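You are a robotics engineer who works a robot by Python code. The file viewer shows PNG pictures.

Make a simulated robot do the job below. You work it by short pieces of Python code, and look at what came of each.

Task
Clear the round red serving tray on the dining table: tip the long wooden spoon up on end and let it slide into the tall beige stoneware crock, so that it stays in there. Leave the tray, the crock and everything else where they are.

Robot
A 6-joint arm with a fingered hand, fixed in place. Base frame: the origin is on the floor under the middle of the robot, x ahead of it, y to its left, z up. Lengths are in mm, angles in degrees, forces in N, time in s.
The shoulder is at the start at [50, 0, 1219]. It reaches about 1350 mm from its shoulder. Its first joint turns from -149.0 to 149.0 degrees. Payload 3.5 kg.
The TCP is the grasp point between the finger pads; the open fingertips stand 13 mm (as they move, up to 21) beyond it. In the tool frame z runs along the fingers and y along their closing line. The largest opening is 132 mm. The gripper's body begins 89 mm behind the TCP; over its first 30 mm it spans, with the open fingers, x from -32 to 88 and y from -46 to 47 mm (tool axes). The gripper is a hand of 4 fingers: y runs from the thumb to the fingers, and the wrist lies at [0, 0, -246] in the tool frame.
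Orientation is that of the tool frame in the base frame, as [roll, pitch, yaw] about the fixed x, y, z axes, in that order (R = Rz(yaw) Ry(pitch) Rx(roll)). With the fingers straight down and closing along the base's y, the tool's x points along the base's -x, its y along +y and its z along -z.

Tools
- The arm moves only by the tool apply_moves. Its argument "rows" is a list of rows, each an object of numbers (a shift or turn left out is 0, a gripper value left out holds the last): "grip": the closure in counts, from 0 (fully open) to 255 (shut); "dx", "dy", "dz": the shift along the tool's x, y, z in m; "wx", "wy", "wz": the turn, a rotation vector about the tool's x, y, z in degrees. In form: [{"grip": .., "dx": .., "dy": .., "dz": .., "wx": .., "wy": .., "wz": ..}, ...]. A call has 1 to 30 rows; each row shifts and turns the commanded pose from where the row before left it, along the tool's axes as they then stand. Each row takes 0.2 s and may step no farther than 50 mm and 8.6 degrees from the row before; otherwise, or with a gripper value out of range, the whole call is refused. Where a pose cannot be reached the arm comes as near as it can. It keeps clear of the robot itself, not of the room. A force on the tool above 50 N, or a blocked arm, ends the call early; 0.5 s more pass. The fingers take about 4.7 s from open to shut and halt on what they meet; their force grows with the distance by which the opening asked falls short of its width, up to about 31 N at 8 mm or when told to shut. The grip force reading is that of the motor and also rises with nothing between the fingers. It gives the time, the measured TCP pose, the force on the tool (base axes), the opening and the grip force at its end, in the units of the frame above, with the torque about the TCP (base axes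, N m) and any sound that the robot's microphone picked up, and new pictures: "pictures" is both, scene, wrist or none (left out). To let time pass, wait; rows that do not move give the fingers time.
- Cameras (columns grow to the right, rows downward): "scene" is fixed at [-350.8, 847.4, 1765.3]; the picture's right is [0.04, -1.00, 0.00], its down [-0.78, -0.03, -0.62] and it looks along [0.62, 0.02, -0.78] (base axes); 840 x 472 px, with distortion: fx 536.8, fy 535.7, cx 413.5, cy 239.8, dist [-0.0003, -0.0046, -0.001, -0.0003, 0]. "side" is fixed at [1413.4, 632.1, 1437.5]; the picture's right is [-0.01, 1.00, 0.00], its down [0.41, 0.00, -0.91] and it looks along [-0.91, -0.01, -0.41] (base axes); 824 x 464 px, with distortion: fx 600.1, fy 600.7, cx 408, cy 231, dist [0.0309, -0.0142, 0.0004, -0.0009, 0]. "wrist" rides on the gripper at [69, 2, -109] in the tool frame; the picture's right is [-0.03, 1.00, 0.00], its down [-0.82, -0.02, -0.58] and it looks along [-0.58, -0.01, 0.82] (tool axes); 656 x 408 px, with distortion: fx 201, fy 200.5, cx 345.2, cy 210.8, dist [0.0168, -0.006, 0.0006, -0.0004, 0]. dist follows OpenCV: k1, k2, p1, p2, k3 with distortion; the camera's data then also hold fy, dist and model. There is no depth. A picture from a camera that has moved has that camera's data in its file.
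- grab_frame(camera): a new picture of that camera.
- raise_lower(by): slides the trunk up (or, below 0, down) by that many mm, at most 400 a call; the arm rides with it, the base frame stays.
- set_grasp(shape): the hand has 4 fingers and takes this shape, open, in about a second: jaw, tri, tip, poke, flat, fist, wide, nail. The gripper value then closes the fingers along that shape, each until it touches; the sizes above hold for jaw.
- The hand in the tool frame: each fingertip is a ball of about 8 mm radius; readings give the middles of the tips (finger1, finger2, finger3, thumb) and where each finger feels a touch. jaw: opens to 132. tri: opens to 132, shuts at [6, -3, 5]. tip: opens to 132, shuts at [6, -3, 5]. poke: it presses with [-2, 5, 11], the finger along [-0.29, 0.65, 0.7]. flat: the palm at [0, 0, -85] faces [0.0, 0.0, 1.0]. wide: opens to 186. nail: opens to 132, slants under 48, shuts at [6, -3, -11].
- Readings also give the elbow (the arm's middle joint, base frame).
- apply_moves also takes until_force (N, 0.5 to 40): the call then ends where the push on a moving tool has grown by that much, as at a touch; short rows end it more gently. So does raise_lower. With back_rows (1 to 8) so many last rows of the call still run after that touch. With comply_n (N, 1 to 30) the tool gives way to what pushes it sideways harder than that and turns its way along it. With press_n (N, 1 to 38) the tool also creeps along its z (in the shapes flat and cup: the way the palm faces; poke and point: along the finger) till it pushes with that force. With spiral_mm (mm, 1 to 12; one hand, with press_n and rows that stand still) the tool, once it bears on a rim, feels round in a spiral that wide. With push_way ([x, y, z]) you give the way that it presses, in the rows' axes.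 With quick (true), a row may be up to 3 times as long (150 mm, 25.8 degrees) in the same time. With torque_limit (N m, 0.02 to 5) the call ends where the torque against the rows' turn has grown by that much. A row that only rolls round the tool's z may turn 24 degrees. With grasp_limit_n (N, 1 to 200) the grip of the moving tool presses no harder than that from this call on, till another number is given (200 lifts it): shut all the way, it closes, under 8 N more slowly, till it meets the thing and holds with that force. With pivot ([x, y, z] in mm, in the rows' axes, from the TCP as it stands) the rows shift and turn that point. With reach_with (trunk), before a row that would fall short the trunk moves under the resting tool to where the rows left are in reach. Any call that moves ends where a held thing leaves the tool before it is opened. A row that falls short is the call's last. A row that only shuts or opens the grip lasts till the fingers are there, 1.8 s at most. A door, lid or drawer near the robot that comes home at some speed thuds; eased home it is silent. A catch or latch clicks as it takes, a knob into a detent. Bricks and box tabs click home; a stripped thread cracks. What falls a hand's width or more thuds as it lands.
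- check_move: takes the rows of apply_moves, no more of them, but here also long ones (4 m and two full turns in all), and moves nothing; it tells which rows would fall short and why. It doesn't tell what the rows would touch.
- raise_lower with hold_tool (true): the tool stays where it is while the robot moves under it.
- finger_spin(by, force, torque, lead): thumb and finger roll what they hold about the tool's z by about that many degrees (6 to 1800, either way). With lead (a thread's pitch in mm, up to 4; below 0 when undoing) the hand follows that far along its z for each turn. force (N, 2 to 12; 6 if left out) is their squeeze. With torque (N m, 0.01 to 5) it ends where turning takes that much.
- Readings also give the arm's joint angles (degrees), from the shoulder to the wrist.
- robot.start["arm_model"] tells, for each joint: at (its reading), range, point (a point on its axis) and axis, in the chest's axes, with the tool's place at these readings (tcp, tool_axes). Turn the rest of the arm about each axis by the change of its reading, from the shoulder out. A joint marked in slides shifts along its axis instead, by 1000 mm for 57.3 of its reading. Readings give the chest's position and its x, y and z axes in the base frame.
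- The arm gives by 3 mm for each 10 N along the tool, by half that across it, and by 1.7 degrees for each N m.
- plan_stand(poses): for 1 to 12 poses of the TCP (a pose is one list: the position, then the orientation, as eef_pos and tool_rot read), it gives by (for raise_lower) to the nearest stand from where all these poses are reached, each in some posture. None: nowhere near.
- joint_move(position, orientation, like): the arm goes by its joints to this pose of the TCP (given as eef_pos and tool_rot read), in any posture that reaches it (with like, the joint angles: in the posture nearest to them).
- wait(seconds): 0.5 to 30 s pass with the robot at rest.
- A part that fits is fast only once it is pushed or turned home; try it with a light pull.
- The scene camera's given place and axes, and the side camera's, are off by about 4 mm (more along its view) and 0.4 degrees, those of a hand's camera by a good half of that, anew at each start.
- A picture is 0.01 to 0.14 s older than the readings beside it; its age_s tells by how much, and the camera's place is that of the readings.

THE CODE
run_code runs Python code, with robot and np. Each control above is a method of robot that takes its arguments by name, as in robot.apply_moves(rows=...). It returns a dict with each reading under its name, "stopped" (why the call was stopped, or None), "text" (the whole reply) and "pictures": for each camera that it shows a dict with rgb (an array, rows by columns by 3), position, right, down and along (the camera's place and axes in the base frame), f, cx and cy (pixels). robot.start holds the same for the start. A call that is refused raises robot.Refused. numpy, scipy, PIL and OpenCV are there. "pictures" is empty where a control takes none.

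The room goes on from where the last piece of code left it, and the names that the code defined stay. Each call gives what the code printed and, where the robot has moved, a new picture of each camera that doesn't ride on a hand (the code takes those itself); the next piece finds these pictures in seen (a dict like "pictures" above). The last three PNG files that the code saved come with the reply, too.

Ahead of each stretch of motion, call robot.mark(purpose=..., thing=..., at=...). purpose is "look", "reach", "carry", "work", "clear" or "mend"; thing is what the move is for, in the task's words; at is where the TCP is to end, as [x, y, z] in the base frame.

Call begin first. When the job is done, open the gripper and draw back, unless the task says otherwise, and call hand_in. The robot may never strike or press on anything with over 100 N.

Request:
begin()

```text
The code runs in /workdir/runs/start0.
time_s: 0.0
eef_pos: [896.3, 350.0, 971.7]
tool_rot: [-180.0, 0.0, -180.0]
force: [0.3, -0.5, -0.3]
torque: [-0.02, -0.05, 0.0]
opening: 131.9
grasp_force: 0.1
shape: jaw
fingertips: [[18.2, 73.7, 4.7], [-18.4, 74.3, 5.0], [-18.1, -73.9, 4.3], [18.6, -73.7, 5.0]]
joint angles: [-22.5, 0.0, 11.1, 13.9, 0.0, -90.0, -67.5]
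elbow: [803.2, 310.6, 1218.6]
trunk travel left (down, up): [-884.0, 86.0]
chest position: [0.3, 0.5, 1218.8]
chest axes: [[1.0, 0.0, 0.0], [0.0, 1.0, 0.0], [0.0, 0.0, 1.0]]
at 0 s; pictures: scene, side
```

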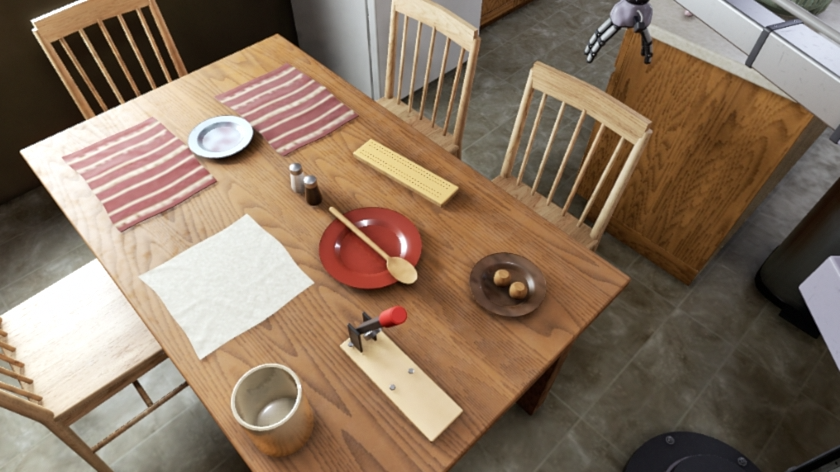

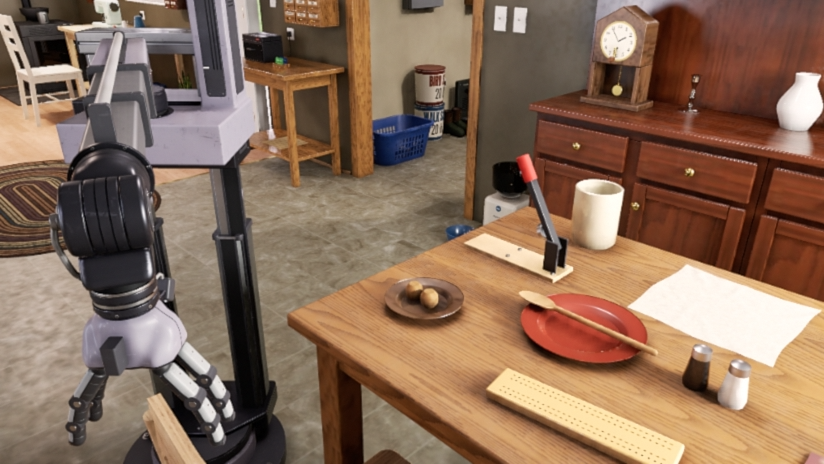

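```python
import pprint
for k,v in robot.start.items():
    if k!='pictures': 
        print(k); pprint.pprint(v)
for k,v in robot.start['pictures'].items():
    print(k,{a:(b if a!='rgb' else b.shape) for a,b in v.items()})
from PIL import Image
import cv2
P=robot.start['pictures']
def crop(p,box,s,name):
    im=Image.fromarray(np.asarray(p['rgb']).astype(np.uint8)).crop(box)
    im=im.resize((im.width*s,im.height*s),Image.BICUBIC); im.save(name)
crop(P['scene'],(280,150,460,320),6,'a.png')
crop(P['side'],(490,260,700,390),6,'b.png')
r=robot.grab_frame(camera='wrist')
print(r['text'])
Image.fromarray(r['pictures']['wrist']['rgb']).save('c.png')
```

```text
stopped
None
text
('time_s: 0.0\n'
 'eef_pos: [896.3, 350.0, 971.7]\n'
 'tool_rot: [-180.0, 0.0, -180.0]\n'
 'force: [0.3, -0.5, -0.3]\n'
 'torque: [-0.02, -0.05, 0.0]\n'
 'opening: 131.9\n'
 'grasp_force: 0.1\n'
 'shape: jaw\n'
 'fingertips: [[18.2, 73.7, 4.7], [-18.4, 74.3, 5.0], [-18.1, -73.9, 4.3], '
 '[18.6, -73.7, 5.0]]\n'
 'joint angles: [-22.5, 0.0, 11.1, 13.9, 0.0, -90.0, -67.5]\n'
 'elbow: [803.2, 310.6, 1218.6]\n'
 'trunk travel left (down, up): [-884.0, 86.0]\n'
 'chest position: [0.3, 0.5, 1218.8]\n'
 'chest axes: [[1.0, 0.0, 0.0], [0.0, 1.0, 0.0], [0.0, 0.0, 1.0]]')
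time_s
0.0
eef_pos
[896.3, 350.0, 971.7]
tool_rot
[-180.0, 0.0, -180.0]
force
[0.3, -0.5, -0.3]
torque
[-0.02, -0.05, 0.0]
opening
131.9
grasp_force
0.1
shape
'jaw'
fingertips
[[18.2, 73.7, 4.7], [-18.4, 74.3, 5.0], [-18.1, -73.9, 4.3], [18.6, -73.7, 5.0]]
joint angles
[-22.5, 0.0, 11.1, 13.9, 0.0, -90.0, -67.5]
elbow
[803.2, 310.6, 1218.6]
trunk travel left (down, up)
[-884.0, 86.0]
chest position
[0.3, 0.5, 1218.8]
chest axes
[[1.0, 0.0, 0.0], [0.0, 1.0, 0.0], [0.0, 0.0, 1.0]]
arm_model
{'at': [-22.47, 0.0, 11.05, 13.89, -0.01, -90.0, -67.53],
 'axis': [[0.0, 0.0, -1.0],
          [0.0, 0.0, 0.0],
          [0.9241, 0.3822, 0.0],
          [0.9241, 0.3822, 0.0],
          [0.9241, 0.3822, 0.0],
          [0.3822, -0.9241, 0.0001],
          [0.0, -0.0001, -1.0]],
 'point': [[50.0, 0.0, -110.0],
           [50.0, 0.0, 0.0],
           [561.0, 211.3, 0.0],
           [803.4, 311.6, 0.0],
           [803.4, 311.6, 0.0],
           [895.8, 349.8, 0.0],
           [895.8, 349.8, -65.0]],
 'range': [[-147.0, 147.0],
           [0.0, 0.0],
           [0.0, 18.0],
           [0.0, 18.0],
           [-164.0, 164.0],
           [-115.0, 115.0],
           [-172.0, 172.0]],
 'slides': [False, False, True, True, False, False, False],
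 'tcp': [895.8, 349.8, -246.3],
 'tool_axes': [[-1.0, 0.0, 0.0], [0.0, 1.0, -0.0001], [0.0, -0.0001, -1.0]]}
scene {'position': array([-350.8,  847.4, 1765.3]), 'right': array([ 0.0363, -0.9993,  0.    ]), 'down': array([-0.7844, -0.0285, -0.6196]), 'along': array([ 0.6192,  0.0225, -0.7849]), 'f': 536.8, 'cx': 413.5, 'cy': 239.8, 'fy': 535.7, 'dist': array([-0.0003, -0.0046, -0.001 , -0.0003,  0.    ]), 'model': 'radial', 'age_s': 0.051, 'rgb': (472, 840, 3)}
wrist {'position': array([ 827.6,  351.4, 1081.4]), 'right': array([ 2.650e-02,  9.997e-01, -4.000e-04]), 'down': array([ 0.8158, -0.0214,  0.578 ]), 'along': array([ 0.5777, -0.0157, -0.816 ]), 'f': 201.0, 'cx': 345.2, 'cy': 210.8, 'fy': 200.5, 'dist': array([ 0.0168, -0.006 ,  0.0006, -0.0004,  0.    ]), 'model': 'radial', 'age_s': 0.036, 'rgb': (408, 656, 3)}
side {'position': array([1413.4,  632.1, 1437.5]), 'right': array([-0.0066,  1.    ,  0.    ]), 'down': array([ 0.414 ,  0.0027, -0.9103]), 'along': array([-0.9103, -0.006 , -0.414 ]), 'f': 600.1, 'cx': 408.0, 'cy': 231.0, 'fy': 600.7, 'dist': array([ 0.0309, -0.0142,  0.0004, -0.0009,  0.    ]), 'model': 'radial', 'age_s': 0.058, 'rgb': (464, 824, 3)}
taken
at 0 s; pictures: a.png, b.png, c.png
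```

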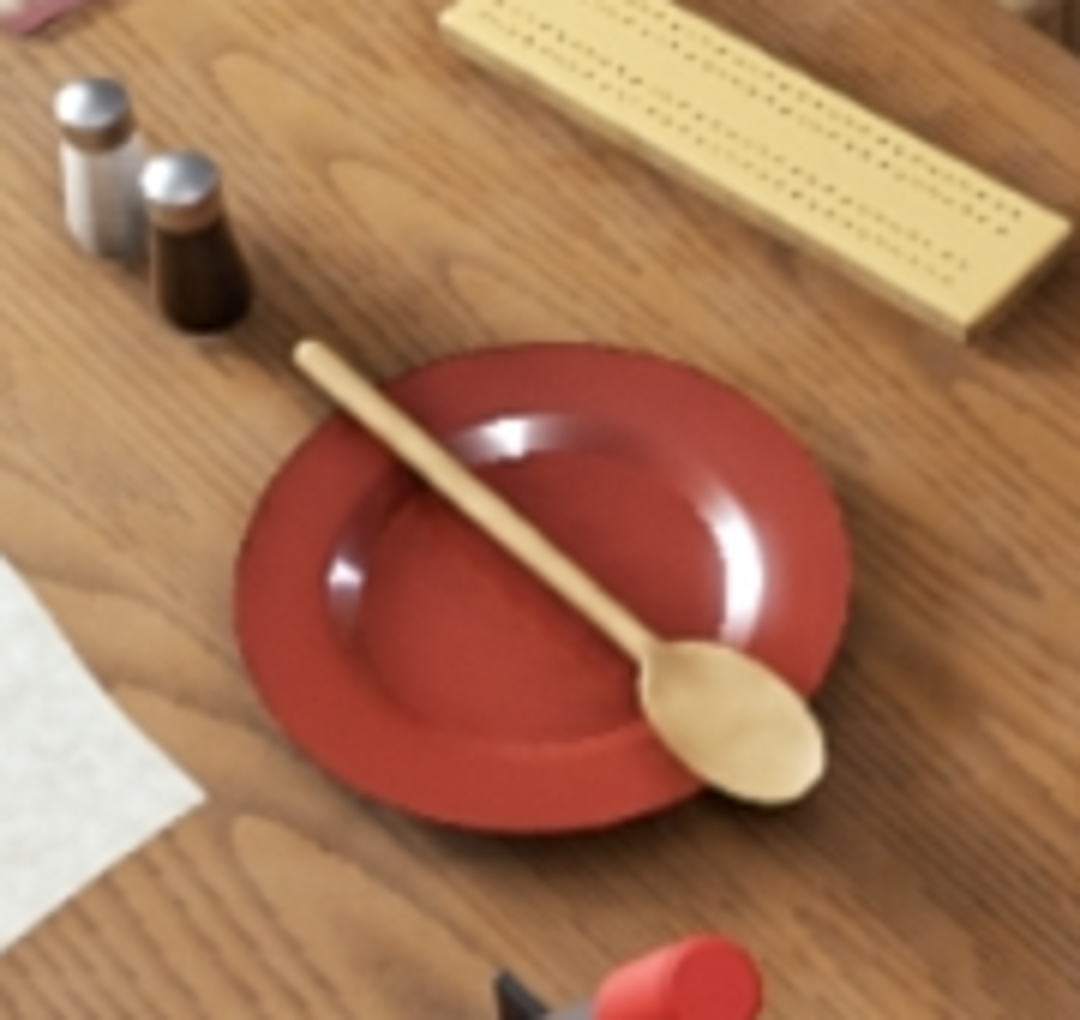

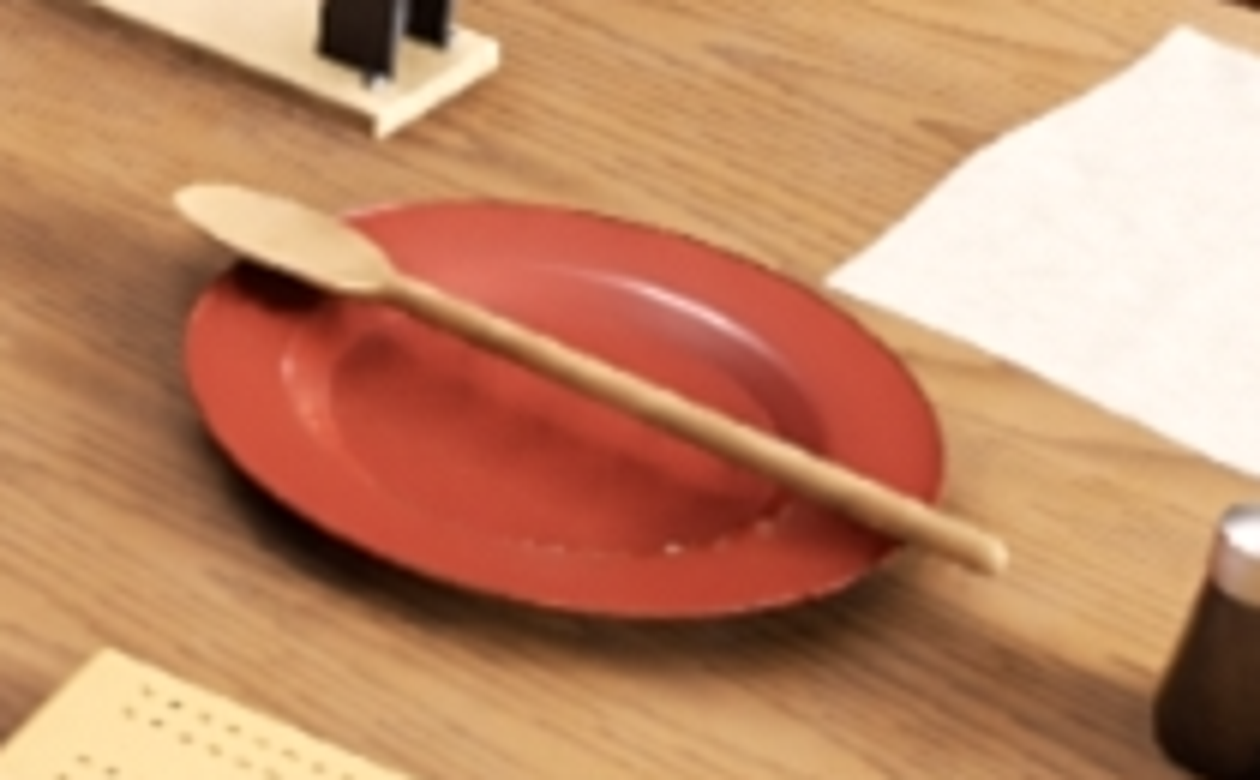

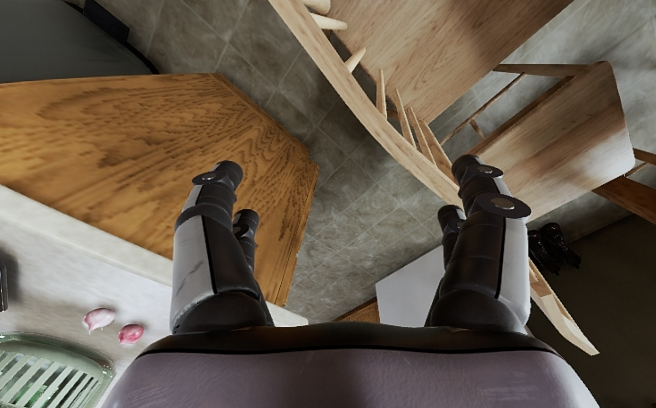

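```python
crop(P['scene'],(210,290,480,472),5,'a.png')
crop(P['side'],(450,140,660,300),6,'b.png')
crop(P['side'],(0,250,400,464),3,'c.png')
def ray(p,uv):
    K=np.array([[p['f'],0,p['cx']],[0,p.get('fy',p['f']),p['cy']],[0,0,1]])
    x,y=cv2.undistortPoints(np.array([[uv]],float),K,np.array(p['dist']))[0,0]
    d=x*np.array(p['right'])+y*np.array(p['down'])+np.array(p['along'])
    return np.array(p['position'],float),d/np.linalg.norm(d)
def tri(*obs):
    A=np.zeros((3,3));b=np.zeros(3);R=[ray(p,uv) for p,uv in obs]
    for o,d in R:
        M=np.eye(3)-np.outer(d,d);A+=M;b+=M@o
    x=np.linalg.solve(A,b)
    return x.round(1),[round(float(np.linalg.norm(np.cross(x-o,d))),1) for o,d in R]
def onz(p,uv,z):
    o,d=ray(p,uv);return (o+d*(z-o[2])/d[2]).round(1)
def proj(p,X):
    X=np.atleast_2d(X).astype(float)-p['position']
    C=np.stack([X@p['right'],X@p['down'],X@p['along']],1)
    K=np.array([[p['f'],0,p['cx']],[0,p.get('fy',p['f']),p['cy']],[0,0,1]])
    return cv2.projectPoints(C,np.zeros(3),np.zeros(3),K,np.array(p['dist']))[0][:,0]
S,D=P['scene'],P['side']
a=lambda x,y:(280+(x+.5)/6-.5,150+(y+.5)/6-.5)
b=lambda x,y:(490+(x+.5)/6-.5,260+(y+.5)/6-.5)
print('handle end',tri((S,a(303,348)),(D,b(1000,558))))
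print('neck',tri((S,a(650,652)),(D,b(392,287))))
print('bowl tip',tri((S,a(808,790)),(D,b(177,196))))
print('napkin',tri((S,a(205,797)),(D,b(828,283))))
print('table corner',tri((S,(629,279)),(D,(288,315))))
print('crib',tri((S,a(1070,226)),(D,(487,389))),tri((S,a(967,322)),(D,b(105,650))))
print('pepper',tri((S,a(180,178)),(D,(702,350))))
```

```text
handle end (array([ 510.4, 1078. ,  788.5]), [3.8, 3.8])
neck (array([362.3, 927.6, 790.2]), [3.5, 3.5])
bowl tip (array([302.3, 865.4, 790.1]), [4.2, 4.2])
napkin (array([ 310.7, 1093.7,  761. ]), [1.6, 1.6])
table corner (array([348.8, 380.1, 758.8]), [5.0, 5.0])
crib (array([602.2, 764.4, 777.4]), [4.8, 4.8]) (array([545.2, 807. , 777.7]), [5.5, 5.5])
pepper (array([ 561.6, 1129.2,  831.8]), [4.3, 4.3])
at 0 s; pictures: a.png, b.png, c.png
```

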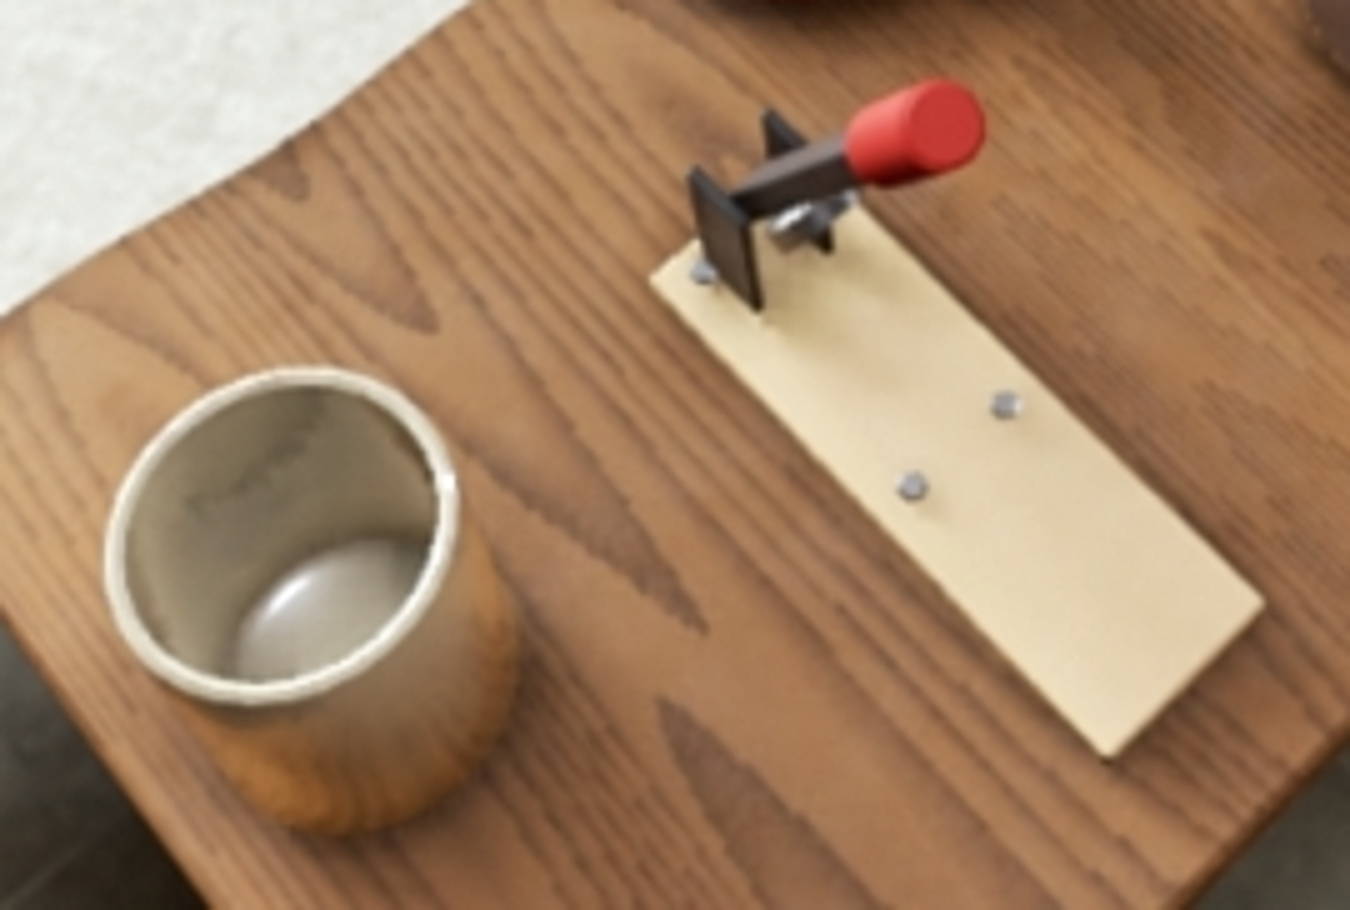

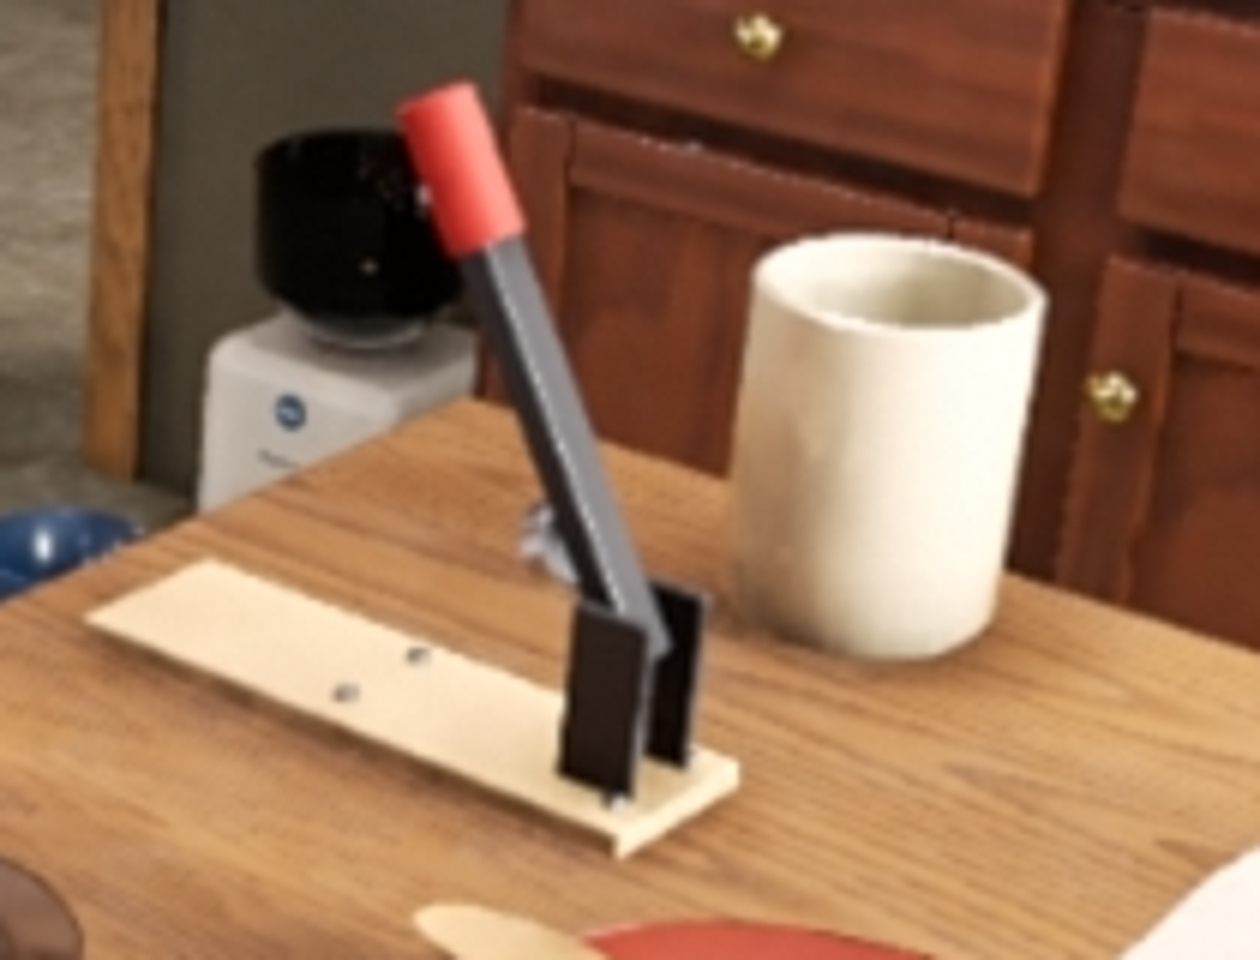

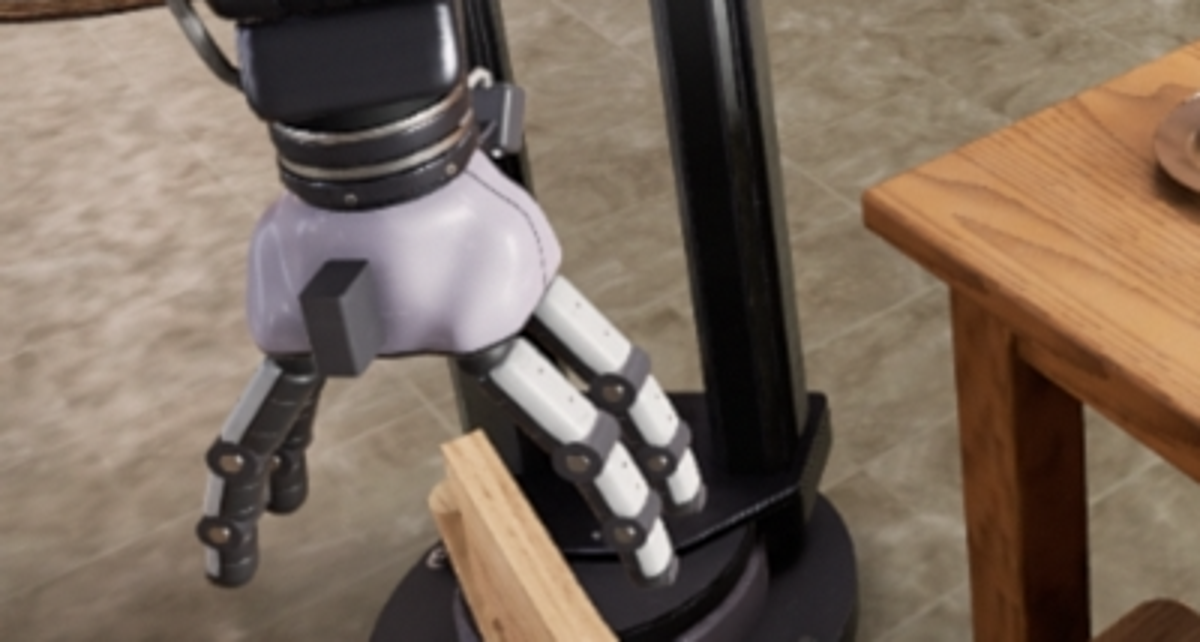

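```python
a2=lambda x,y:(210+(x+.5)/5-.5,290+(y+.5)/5-.5)
b2=lambda x,y:(450+(x+.5)/6-.5,140+(y+.5)/6-.5)
print('lever top',tri((S,a2(945,125)),(D,b2(436,92))))
print('crock rim c',tri((S,a2(282,535)),(D,b2(899,286))))
print('board',tri((S,a2(1265,602)),(D,b2(85,620))),tri((S,a2(1110,755)),(D,b2(208,560))),tri((S,a2(650,278)),(D,b2(738,765))))
from scipy.optimize import least_squares
rimS=[a2(*q) for q in [(105,560),(125,490),(180,420),(250,377),(320,365),(390,385),(440,440),(458,500),(440,580),(390,650),(320,695),(250,703),(180,685),(125,630)]]
rimD=[b2(*q) for q in [(752,280),(790,247),(860,233),(940,243),(1010,267),(1047,300),(1010,330),(930,340),(850,332),(785,308)]]
for z in (890,900,910,920,930):
  out=[]
  for p,pts in((S,rimS),(D,rimD)):
    X=np.array([onz(p,q,z) for q in pts])[:,:2]
    f=least_squares(lambda c:np.linalg.norm(X-c[:2],axis=1)-c[2],[*X.mean(0),50])
    out.append((f.x.round(1),np.std(f.fun).round(1)))
  print(z,out)
print('wristcam in side',proj(D,[827.6,351.4,1081.4]),proj(D,[965,351.4,1081.4]),proj(D,[930,351.4,1081.4]))
print('chair',tri((S,(652,121)),(D,(153,397))))
for z in (900,950,1000): print(onz(S,(652,121),z),onz(S,(536,63),z))
tips=np.array(robot.start['fingertips'])*[-1,1,-1]+robot.start['eef_pos']
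print(proj(D,tips),proj(S,tips))
crop(S,(560,0,700,100),8,'a.png')
crop(D,(40,280,260,464),6,'b.png')
```

```text
lever top (array([  81.4,  886.4, 1024.6]), [0.3, 0.3])
crock rim c (array([ -14.8, 1104. ,  910.1]), [1.0, 1.0])
board (array([ 25.9, 767.1, 773.3]), [1.4, 1.4]) (array([-33.4, 825.3, 774.5]), [0.7, 0.7]) (array([ 152.3, 1014.8,  771.9]), [1.8, 1.8])
890 [(array([  -4.9, 1108.8,   58.8]), np.float64(0.7)), (array([ -70.5, 1122.6,   63.6]), np.float64(2.7))]
900 [(array([  -8.9, 1105.8,   58.1]), np.float64(0.7)), (array([ -43.4, 1113.7,   62.5]), np.float64(2.6))]
910 [(array([ -12.8, 1102.8,   57.5]), np.float64(0.7)), (array([ -16.3, 1104.7,   61.3]), np.float64(2.6))]
920 [(array([ -16.8, 1099.8,   56.8]), np.float64(0.7)), (array([  10.8, 1095.7,   60.1]), np.float64(2.5))]
930 [(array([ -20.7, 1096.8,   56.1]), np.float64(0.7)), (array([  37.9, 1086.8,   59. ]), np.float64(2.5))]
wristcam in side [[163.00946477 302.66182144]] [[105.97495316 380.9488644 ]] [[122.86442641 357.78655905]]
chair (array([752.3, 279. , 883.7]), [2.5, 2.5])
[730.3 292.5 900. ] [969.9 555.1 900. ]
[667.8 324.5 950. ] [893.6 572.  950. ]
[ 605.3  356.6 1000. ] [ 817.3  588.9 1000. ]
[[226.92335502 413.31070579]
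 [217.82248265 437.15308334]
 [ 78.91222786 436.79265324]
 [ 95.8712044  413.53297829]] [[595.80854741  61.89381426]
 [593.10759298  53.87933192]
 [650.46623619  54.89326655]
 [653.68710245  63.30361511]]
at 0 s; pictures: a.png, b.png
```

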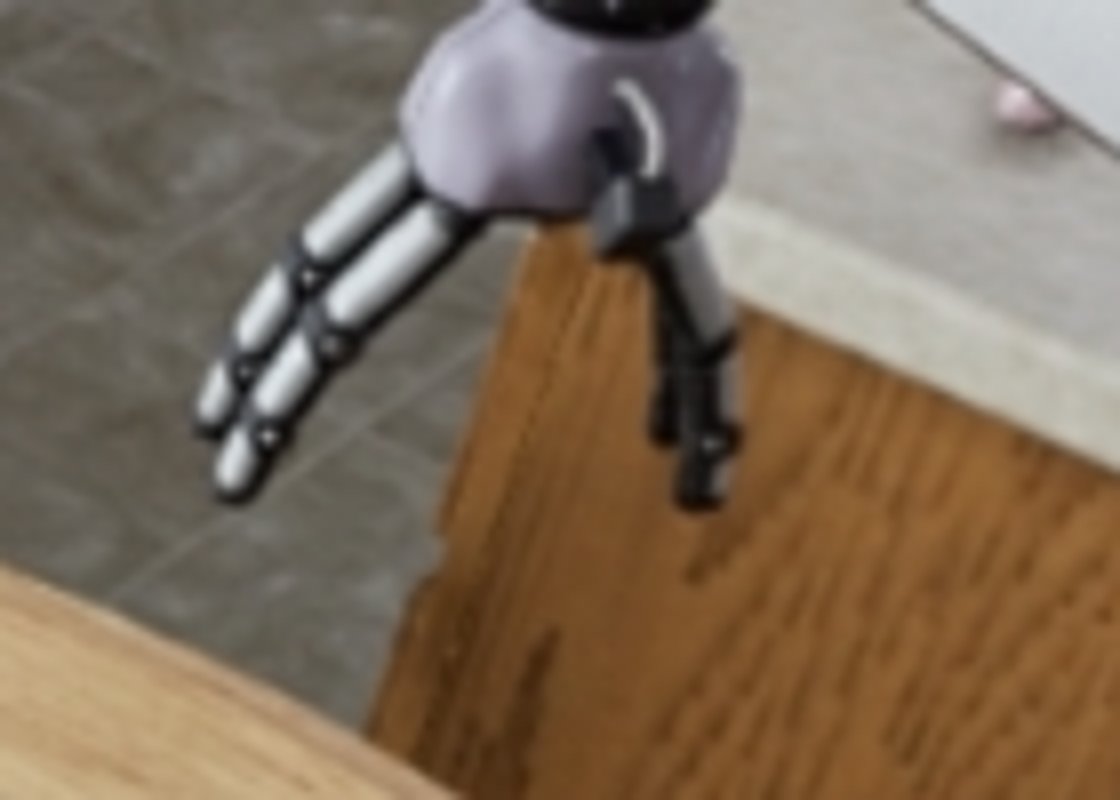

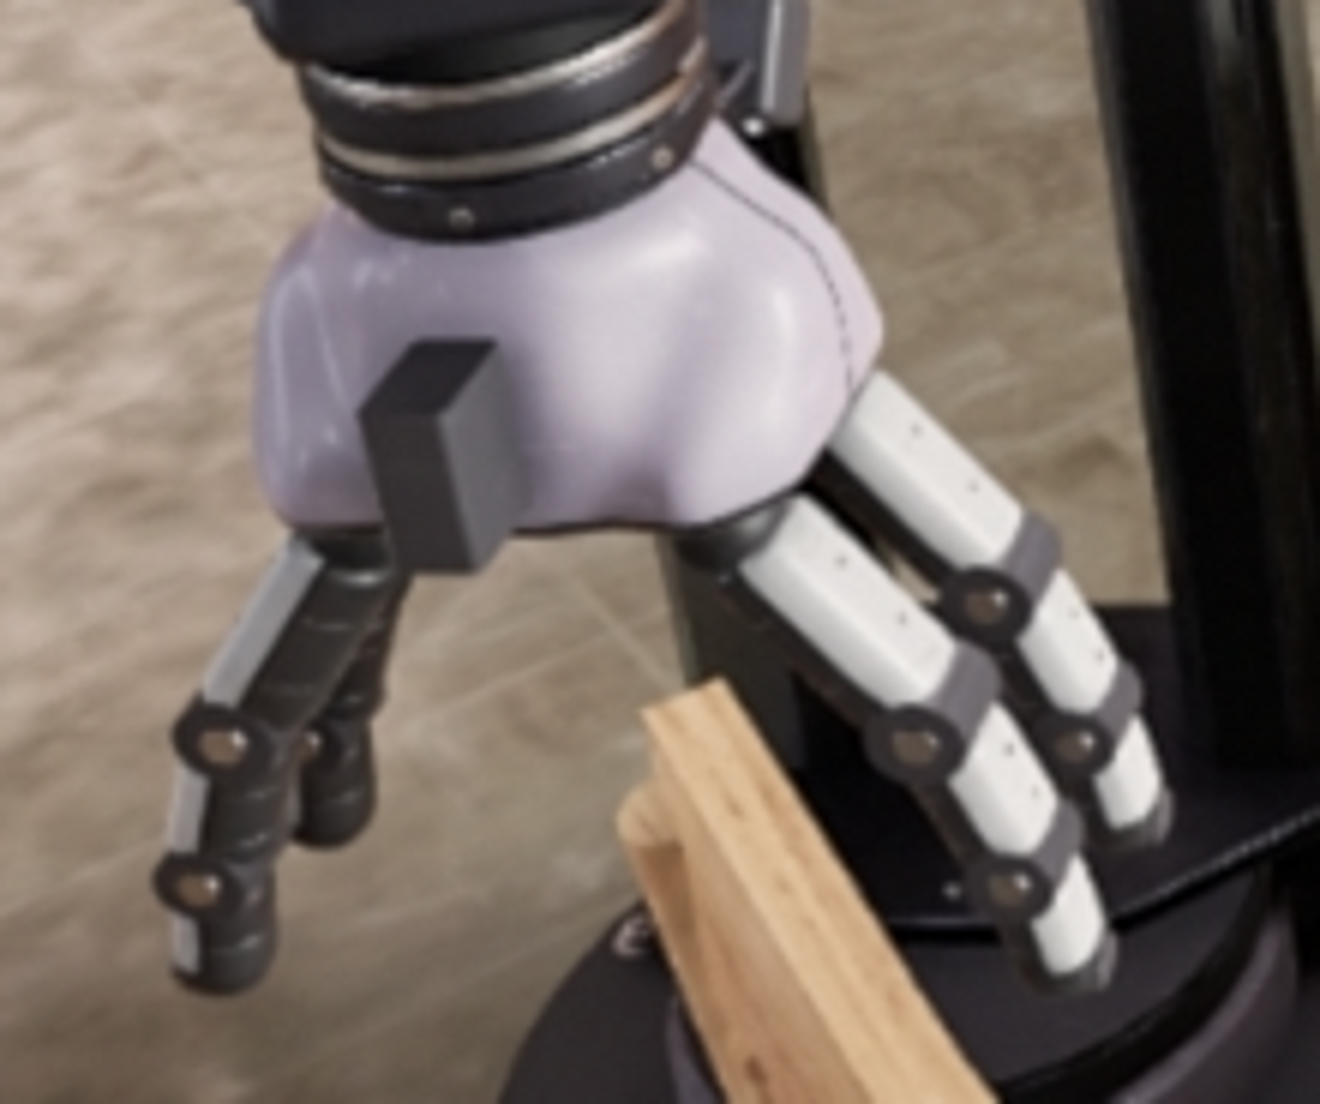

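```python
from scipy.spatial.transform import Rotation as Rot
a3=lambda x,y:(560+(x+.5)/8-.5,(y+.5)/8-.5)
b3=lambda x,y:(40+(x+.5)/6-.5,280+(y+.5)/6-.5)
pairs=[(a(303,348),b(1000,558)),(a(650,652),b(392,287)),(a(808,790),b(177,196)),(a(205,797),b(828,283)),((629,279),(288,314.5)),
(a(967,322),b(105,650)),(a(1070,226),(487,389)),(a(180,178),(702,350)),(a2(945,125),b2(436,92)),(a2(282,535),b2(899,286)),
(a2(1265,602),b2(85,620)),(a2(1110,755),b2(208,560)),(a2(650,278),b2(738,765))]
names='hend neck btip napkin tcorner crib1 crib2 pepper lever crock bd1 bd2 bd3'.split()
tS=np.array([a3(235,482),a3(214,418),a3(670,425),a3(700,490)])
tD=np.array([b3(1120,800),b3(1065,945),b3(222,945),b3(325,800)])
def adj(p,x):
    q=dict(p);R=Rot.from_rotvec(np.radians(x[3:])).as_matrix()
    q['position']=p['position']+x[:3]
    for k in('right','down','along'):q[k]=R@p[k]
    return q
X0=np.array([tri((S,u),(D,v))[0] for u,v in pairs])
uS=np.array([u for u,v in pairs]);uD=np.array([v for u,v in pairs])
def res(x):
    s,d=adj(S,x[:6]),adj(D,x[6:12]);X=x[12:].reshape(-1,3)
    return np.concatenate([((proj(s,X)-uS)/.7).ravel(),((proj(d,X)-uD)/.7).ravel(),((proj(s,tips)-tS)/.8).ravel(),((proj(d,tips)-tD)/1.2).ravel(),x[:3]/4,x[3:6]/.35,x[6:9]/4,x[9:12]/.35,
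      [(X[10,2]-X[11,2])/1,(X[10,2]-X[12,2])/1,(X[5,2]-X[6,2])/1,(X[3,2]-1-X[4,2])/1.5]])
f=least_squares(res,np.concatenate([np.zeros(12),X0.ravel()]),diff_step=None,x_scale='jac')
print(f.x[:12].round(2),f.cost)
for n,X in zip(names,f.x[12:].reshape(-1,3)):print(n,X.round(1))
xS,xD=f.x[:6].copy(),f.x[6:12].copy()
S2,D2=adj(S,xS),adj(D,xD)
def fitcirc(obs,x0):
    def r(c):
        out=[]
        for p,pts in obs:
            for q in pts:
                o,d=ray(p,q);X=o+d*(c[2]-o[2])/d[2];out.append(np.linalg.norm(X[:2]-c[:2])-c[3])
        return out
    g=least_squares(r,x0);return g.x.round(1),np.std(g.fun).round(2)
print('crock',fitcirc([(S2,rimS),(D2,rimD)],[-15,1104,910,58]))
trS=[a(*q) for q in [(235,595),(265,490),(320,425),(440,357),(550,342),(680,365),(790,440),(850,570),(825,670),(650,810),(530,833),(400,810),(285,725)]]
trD=[b(*q) for q in [(185,350),(200,295),(400,205),(500,199),(650,220),(800,285),(900,365),(945,460),(850,580),(700,617),(550,608),(400,555),(270,475)]]
print('tray',fitcirc([(S2,trS),(D2,trD)],[390,970,780,113]))
flS=[a(*q) for q in [(362,600),(385,520),(540,455),(660,490),(720,590),(420,705),(530,743),(600,735)]]
flD=[b(*q) for q in [(330,400),(350,345),(400,480),(520,540),(670,550),(765,525),(770,420),(700,365)]]
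print('floor',fitcirc([(S2,flS[:5]),(D2,flD[:2]+flD[-2:])],[390,970,770,70]))
inS=[a(*q) for q in [(325,580),(360,495),(520,412),(660,440),(750,530),(762,600),(530,745),(420,710)]]
inD=[b(*q) for q in [(280,370),(520,545),(670,552),(770,525),(830,440),(770,345),(650,280),(540,260)]]
print('inner',fitcirc([(S2,inS),(D2,inD)],[390,970,775,80]))
```

```text
[-0.58  0.71  0.83 -0.22  0.16 -0.62 -5.74  2.02 -2.5  -0.07 -0.15  0.21] 6.7649389439815675
hend [ 511.  1069.1  786.6]
neck [362.  920.2 787.1]
btip [301.5 858.3 786.6]
napkin [ 311.3 1086.   757.6]
tcorner [342.5 372.4 755.7]
crib1 [543.4 799.1 774.9]
crib2 [600.1 756.8 774.9]
pepper [ 562.4 1119.4  830.1]
lever [  81.7  880.6 1020.1]
crock [ -14.  1098.   905.9]
bd1 [ 23.7 761.1 768.6]
bd2 [-35.2 819.5 768.7]
bd3 [ 152.4 1008.1  768.5]
crock (array([ -12.2, 1097.2,  907. ,   58.8]), np.float64(2.22))
tray (array([406.4, 965.2, 777.2, 119. ]), np.float64(1.77))
floor (array([406.3, 966. , 761.9,  71.5]), np.float64(1.88))
inner (array([408.5, 964.3, 775.1,  84.4]), np.float64(2.66))
at 0 s; pictures: none, as the robot has not moved
```

```python
from scipy.spatial.transform import Slerp
from math import comb
def Rof(rpy): return Rot.from_euler('xyz',rpy,degrees=True)
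def bez(C,n=400):
    C=np.array(C,float);t=np.linspace(0,1,n)[:,None];m=len(C)-1
    return sum(comb(m,i)*t**i*(1-t)**(m-i)*C[i] for i in range(m+1))
def prof(n,ra=3,rb=4):
    v=np.ones(n)
    for i in range(n): v[i]=min(1,(i+1)/(ra+1),(n-i)/(rb+1))
    return np.cumsum(v)/v.sum()
def along(curve,s):
    L=np.r_[0,np.cumsum(np.linalg.norm(np.diff(curve,axis=0),axis=1))]
    return np.stack([np.interp(s*L[-1],L,curve[:,k]) for k in range(3)],1)
def torows(p0,R0,ps,Rs,grips=None):
    rows=[];p=np.array(p0,float);R=R0
    for i,(q,Q) in enumerate(zip(ps,Rs)):
        d=R.inv().apply(q-p)/1000;w=np.degrees((R.inv()*Q).as_rotvec())
        row=dict(zip(('dx','dy','dz','wx','wy','wz'),map(float,[*d,*w])))
        if grips is not None: row['grip']=float(grips[i])
        rows.append(row);p=q;R=Q
    return rows
def stats(rows):
    return max(np.linalg.norm([r['dx'],r['dy'],r['dz']]) for r in rows)*1000,max(np.linalg.norm([r['wx'],r['wy'],r['wz']]) for r in rows)
def Rtool(az,pitch):
    u=np.array([np.cos(np.radians(az)),np.sin(np.radians(az)),0]);k=np.array([0,0,1.]);c,s=np.cos(np.radians(pitch)),np.sin(np.radians(pitch))
    z=-k*c+u*s;x=-u*c-k*s
    return Rot.from_matrix(np.stack([x,np.cross(z,x),z],1))
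hend=np.array([511,1069.1,786.6]);btip=np.array([301.5,858.3,786.6])
u=(hend-btip)/np.linalg.norm(hend-btip);az=np.degrees(np.arctan2(u[1],u[0]))
G=btip+188*u;print(G,az)
p0=np.array(robot.start['eef_pos']);R0=Rof(robot.start['tool_rot'])
pre=G+[0,0,60]
s=prof(22)
ps=along(bez([p0,[700,620,1000],[pre[0],pre[1],990],pre]),s)
Rs=Slerp([0,1],Rot.concatenate([R0,Rtool(az,0)]))(np.clip(s/.9,0,1))
rows1=torows(p0,R0,ps,Rs,np.round(np.clip(np.arange(1,23)/18,0,1)*165))
print(stats(rows1));print(ps.round(0))
print(robot.check_move(rows=rows1)['text'])
wp=[pre,G,G+[0,0,150],np.array([250,1090,1120]),np.array([-5,1105,1150]),np.array([-5,1105,955]),np.array([-100,1010,1000])]
wr=[Rtool(az,0)]*3+[Rtool(az,45)]+[Rtool(az,82)]*3
print(robot.check_move(rows=torows(p0,R0,wp,wr))['text'])
```

```text
[434.02426584 991.64661212 786.6       ] 45.17721693038674
(np.float64(45.45603495322695), np.float64(2.7133463621853973))
[[890. 359. 973.]
 [876. 377. 974.]
 [856. 405. 977.]
 [830. 442. 979.]
 [803. 479. 982.]
 [776. 515. 983.]
 [750. 552. 984.]
 [723. 589. 984.]
 [697. 626. 984.]
 [670. 663. 983.]
 [644. 700. 981.]
 [617. 736. 978.]
 [591. 773. 973.]
 [564. 810. 968.]
 [538. 846. 960.]
 [512. 882. 950.]
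 [487. 917. 936.]
 [463. 951. 917.]
 [446. 974. 895.]
 [437. 987. 873.]
 [434. 991. 856.]
 [434. 992. 847.]]
would fall short: row 2, 3, 4, 6, 12, 13, 14, 15, 16, 17, 18, 19, 20, 21, 22 (row 2: the arm can't take that pose from this posture; short by 12.0 mm and 1.0 degrees; no clear posture reaches the last pose from here; with reach_with the robot looks for a place from which the rows are in reach)
fingertips at the last pose, as now bent (base frame): [[368.0, 1031.0, 842.0], [394.0, 1056.0, 842.0], [499.0, 952.0, 842.0], [473.0, 927.0, 842.0]]
would fall short: row 1, 2, 3, 4, 5, 6, 7 (row 1: the arm can't take that pose from this posture; short by 789.0 mm and 45.0 degrees; no clear posture reaches the last pose from here; with reach_with the robot looks for a place from which the rows are in reach)
fingertips at the last pose, as now bent (base frame): [[-151.0, 1063.0, 982.0], [-148.0, 1067.0, 1018.0], [-43.0, 963.0, 1018.0], [-46.0, 959.0, 982.0]]
at 0 s; pictures: scene, side
```

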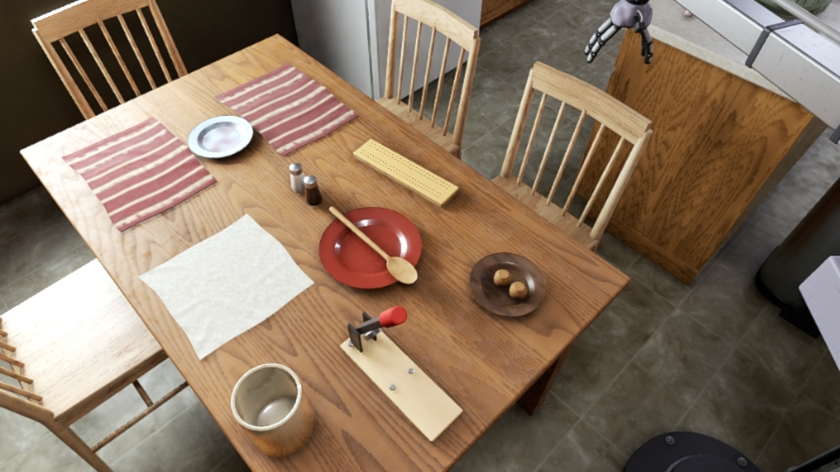

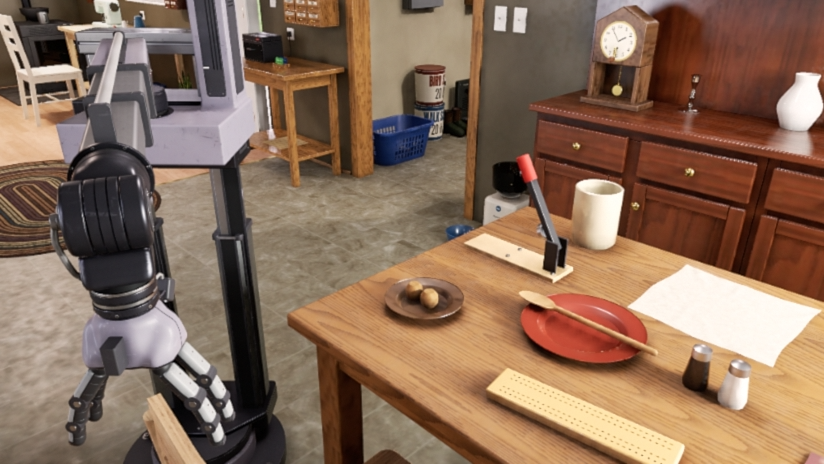

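```python
def chk(ps,Rs,p=None,R=None):
    t=robot.check_move(rows=torows(p0 if p is None else p,R0 if R is None else R,ps,Rs));return t['text'].split('\nfingertips')[0]
for dz in (-150,-100,-60,-40,-30,-20,-10,-3,3,10,20,30,40,60,80):
    print(dz,chk([p0+[0,0,dz]],[R0]))
ps_=ps.copy();ps_[:,2]=p0[2]
print('flat',chk(ps_,Rs))
for q,Q in zip(wp,wr):
    print(q.round(0),robot.plan_stand(poses=[[*map(float,q),*map(float,Q.as_euler('xyz',degrees=True))]])['text'])
print(robot.check_move(rows=rows1).keys())
```

```text
-150 would fall short: row 1 (row 1: the arm can't take that pose from this posture; short by 150.0 mm and 0.0 degrees; the last pose is in reach with the trunk moved by -150.0 mm; with reach_with the robot looks for a place from which the rows are in reach)
-100 would fall short: row 1 (row 1: the arm can't take that pose from this posture; short by 100.0 mm and 0.0 degrees; the last pose is in reach with the trunk moved by -100.0 mm; with reach_with the robot looks for a place from which the rows are in reach)
-60 would fall short: row 1 (row 1: the arm can't take that pose from this posture; short by 60.0 mm and 0.0 degrees; no clear posture reaches the last pose from here; with reach_with the robot looks for a place from which the rows are in reach)
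-40 would fall short: row 1 (row 1: the arm can't take that pose from this posture; short by 40.0 mm and 0.0 degrees; no clear posture reaches the last pose from here; with reach_with the robot looks for a place from which the rows are in reach)
-30 would fall short: row 1 (row 1: the arm can't take that pose from this posture; short by 30.0 mm and 0.0 degrees; no clear posture reaches the last pose from here; with reach_with the robot looks for a place from which the rows are in reach)
-20 would fall short: row 1 (row 1: the arm can't take that pose from this posture; short by 20.0 mm and 0.0 degrees; no clear posture reaches the last pose from here; with reach_with the robot looks for a place from which the rows are in reach)
-10 would fall short: row 1 (row 1: the arm can't take that pose from this posture; short by 10.0 mm and 0.0 degrees; no clear posture reaches the last pose from here; with reach_with the robot looks for a place from which the rows are in reach)
-3 every row is in reach
3 would fall short: row 1 (row 1: the arm can't take that pose from this posture; short by 3.0 mm and 0.0 degrees; no clear posture reaches the last pose from here; with reach_with the robot looks for a place from which the rows are in reach)
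10 would fall short: row 1 (row 1: the arm can't take that pose from this posture; short by 10.0 mm and 0.0 degrees; no clear posture reaches the last pose from here; with reach_with the robot looks for a place from which the rows are in reach)
20 would fall short: row 1 (row 1: the arm can't take that pose from this posture; short by 20.0 mm and 0.0 degrees; no clear posture reaches the last pose from here; with reach_with the robot looks for a place from which the rows are in reach)
30 would fall short: row 1 (row 1: the arm can't take that pose from this posture; short by 30.0 mm and 0.0 degrees; no clear posture reaches the last pose from here; with reach_with the robot looks for a place from which the rows are in reach)
40 would fall short: row 1 (row 1: the arm can't take that pose from this posture; short by 40.0 mm and 0.0 degrees; no clear posture reaches the last pose from here; with reach_with the robot looks for a place from which the rows are in reach)
60 would fall short: row 1 (row 1: the arm can't take that pose from this posture; short by 60.0 mm and 0.0 degrees; no clear posture reaches the last pose from here; with reach_with the robot looks for a place from which the rows are in reach)
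80 would fall short: row 1 (row 1: the arm can't take that pose from this posture; short by 80.0 mm and 0.0 degrees; no clear posture reaches the last pose from here; with reach_with the robot looks for a place from which the rows are in reach)
flat every row is in reach
[434. 992. 847.] by: None
[434. 992. 787.] by: None
[434. 992. 937.] by: None
[ 250 1090 1120] by: None
[  -5 1105 1150] by: None
[  -5 1105  955] by: None
[-100 1010 1000] by: None
dict_keys(['stopped', 'text', 'would fall short', 'fingertips at the last pose, as now bent (base frame)', 'pictures'])
at 0 s; pictures: scene, side
```

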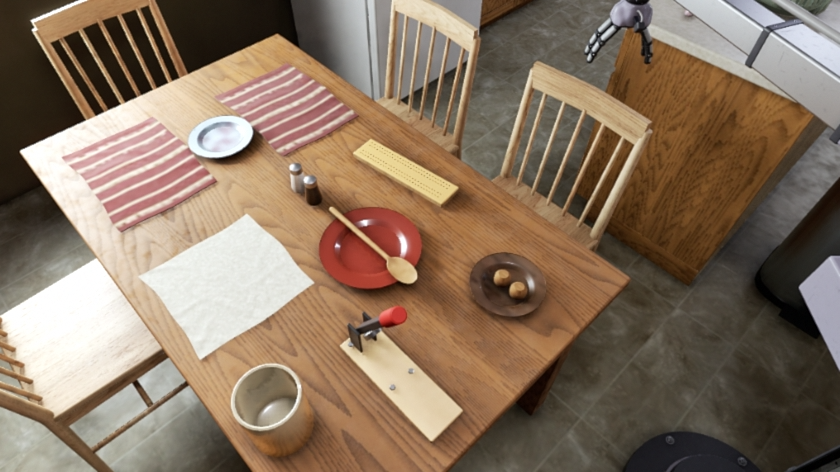

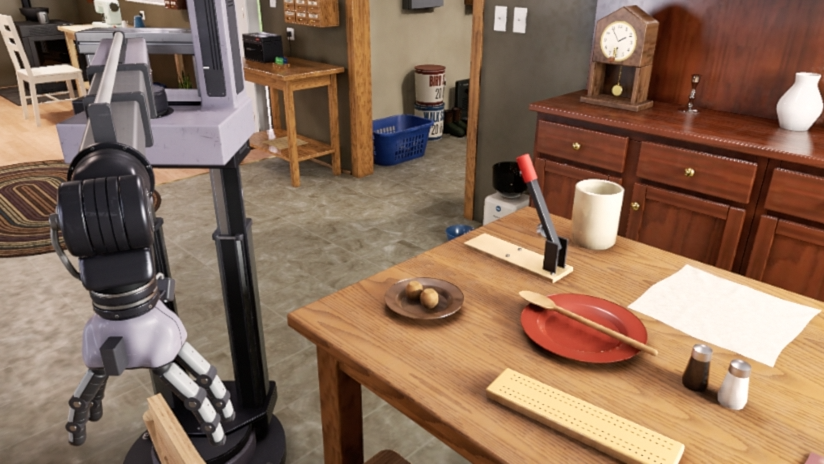

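```python
LW=246.3
s=prof(21)
ps=along(bez([p0,[G[0],G[1],p0[2]]]),s)
Rs=Slerp([0,1],Rot.concatenate([R0,Rtool(az,0)]))(s)
rows1=torows(p0,R0,ps,Rs,np.round(np.clip(np.arange(1,22)/18,0,1)*165))
print(stats(rows1),robot.check_move(rows=rows1)['text'])
zw=p0[2]+LW
Wg=np.array([G[0],G[1],zw]);Rf=Rtool(az,82)
Wf=np.array([-5,1105,0])-Rf.apply([0,0,LW]);Wf[2]=zw
ss=np.linspace(0,1,12)
R_=[Rtool(az,82*t) for t in ss];P_=[Wg+(Wf-Wg)*t+R.apply([0,0,LW]) for t,R in zip(ss,R_)]
P_=[ps[5],ps[10],ps[15]]+P_+[P_[-1]-u*150];R_=[Rs[5],Rs[10],Rs[15]]+R_+[Rf]
print(chk(P_,R_));print(Wf)
# chair crest
print(tri((S2,(651,121)),(D2,b3(642,712))),tri((S2,(647,124)),(D2,b3(722,680))))
W=P['wrist']
crop(S,(480,40,680,260),5,'a.png')
for z in (880,900,920,940):
    X=np.array([onz(S2,q,z) for q in [(651,121),(630,108),(610,96),(590,85),(565,73),(537,62)]])
    print(z,proj(D2,X).round(0).tolist(),proj(W,X).round(0).tolist())
```

```text
(np.float64(45.19018239912159), np.float64(2.581555253164966)) every row is in reach
fingertips at the last pose, as now bent (base frame): [[368.0, 1031.0, 968.0], [394.0, 1056.0, 968.0], [499.0, 952.0, 968.0], [473.0, 927.0, 968.0]]
would fall short: row 13, 14, 15, 16 (row 13: the arm would meet the robot's body; short by 18.0 mm and 2.0 degrees; no clear posture reaches the last pose from here; with reach_with the robot looks for a place from which the rows are in reach)
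[-176.93122004  932.00190365 1218.        ]
(array([748.3, 266.1, 878.2]), [0.2, 0.2]) (array([736.4, 279.4, 877.8]), [0.2, 0.2])
880 [[148.0, 396.0], [165.0, 422.0], [184.0, 451.0], [208.0, 481.0], [248.0, 521.0], [307.0, 564.0]] [[199.0, -95.0], [286.0, 18.0], [346.0, 94.0], [392.0, 147.0], [440.0, 192.0], [487.0, 225.0]]
900 [[162.0, 373.0], [179.0, 397.0], [198.0, 422.0], [222.0, 450.0], [261.0, 485.0], [317.0, 524.0]] [[191.0, -186.0], [291.0, -52.0], [361.0, 53.0], [413.0, 121.0], [464.0, 176.0], [514.0, 215.0]]
920 [[176.0, 351.0], [192.0, 372.0], [211.0, 395.0], [235.0, 420.0], [273.0, 451.0], [327.0, 486.0]] [[314.0, 115.0], [299.0, -162.0], [385.0, -14.0], [443.0, 81.0], [498.0, 153.0], [551.0, 201.0]]
940 [[189.0, 329.0], [205.0, 349.0], [224.0, 369.0], [248.0, 391.0], [284.0, 419.0], [337.0, 450.0]] [[9887.0, 41014.0], [328.0, -126.0], [427.0, -127.0], [493.0, 17.0], [550.0, 119.0], [604.0, 182.0]]
at 0 s; pictures: scene, side, a.png
```

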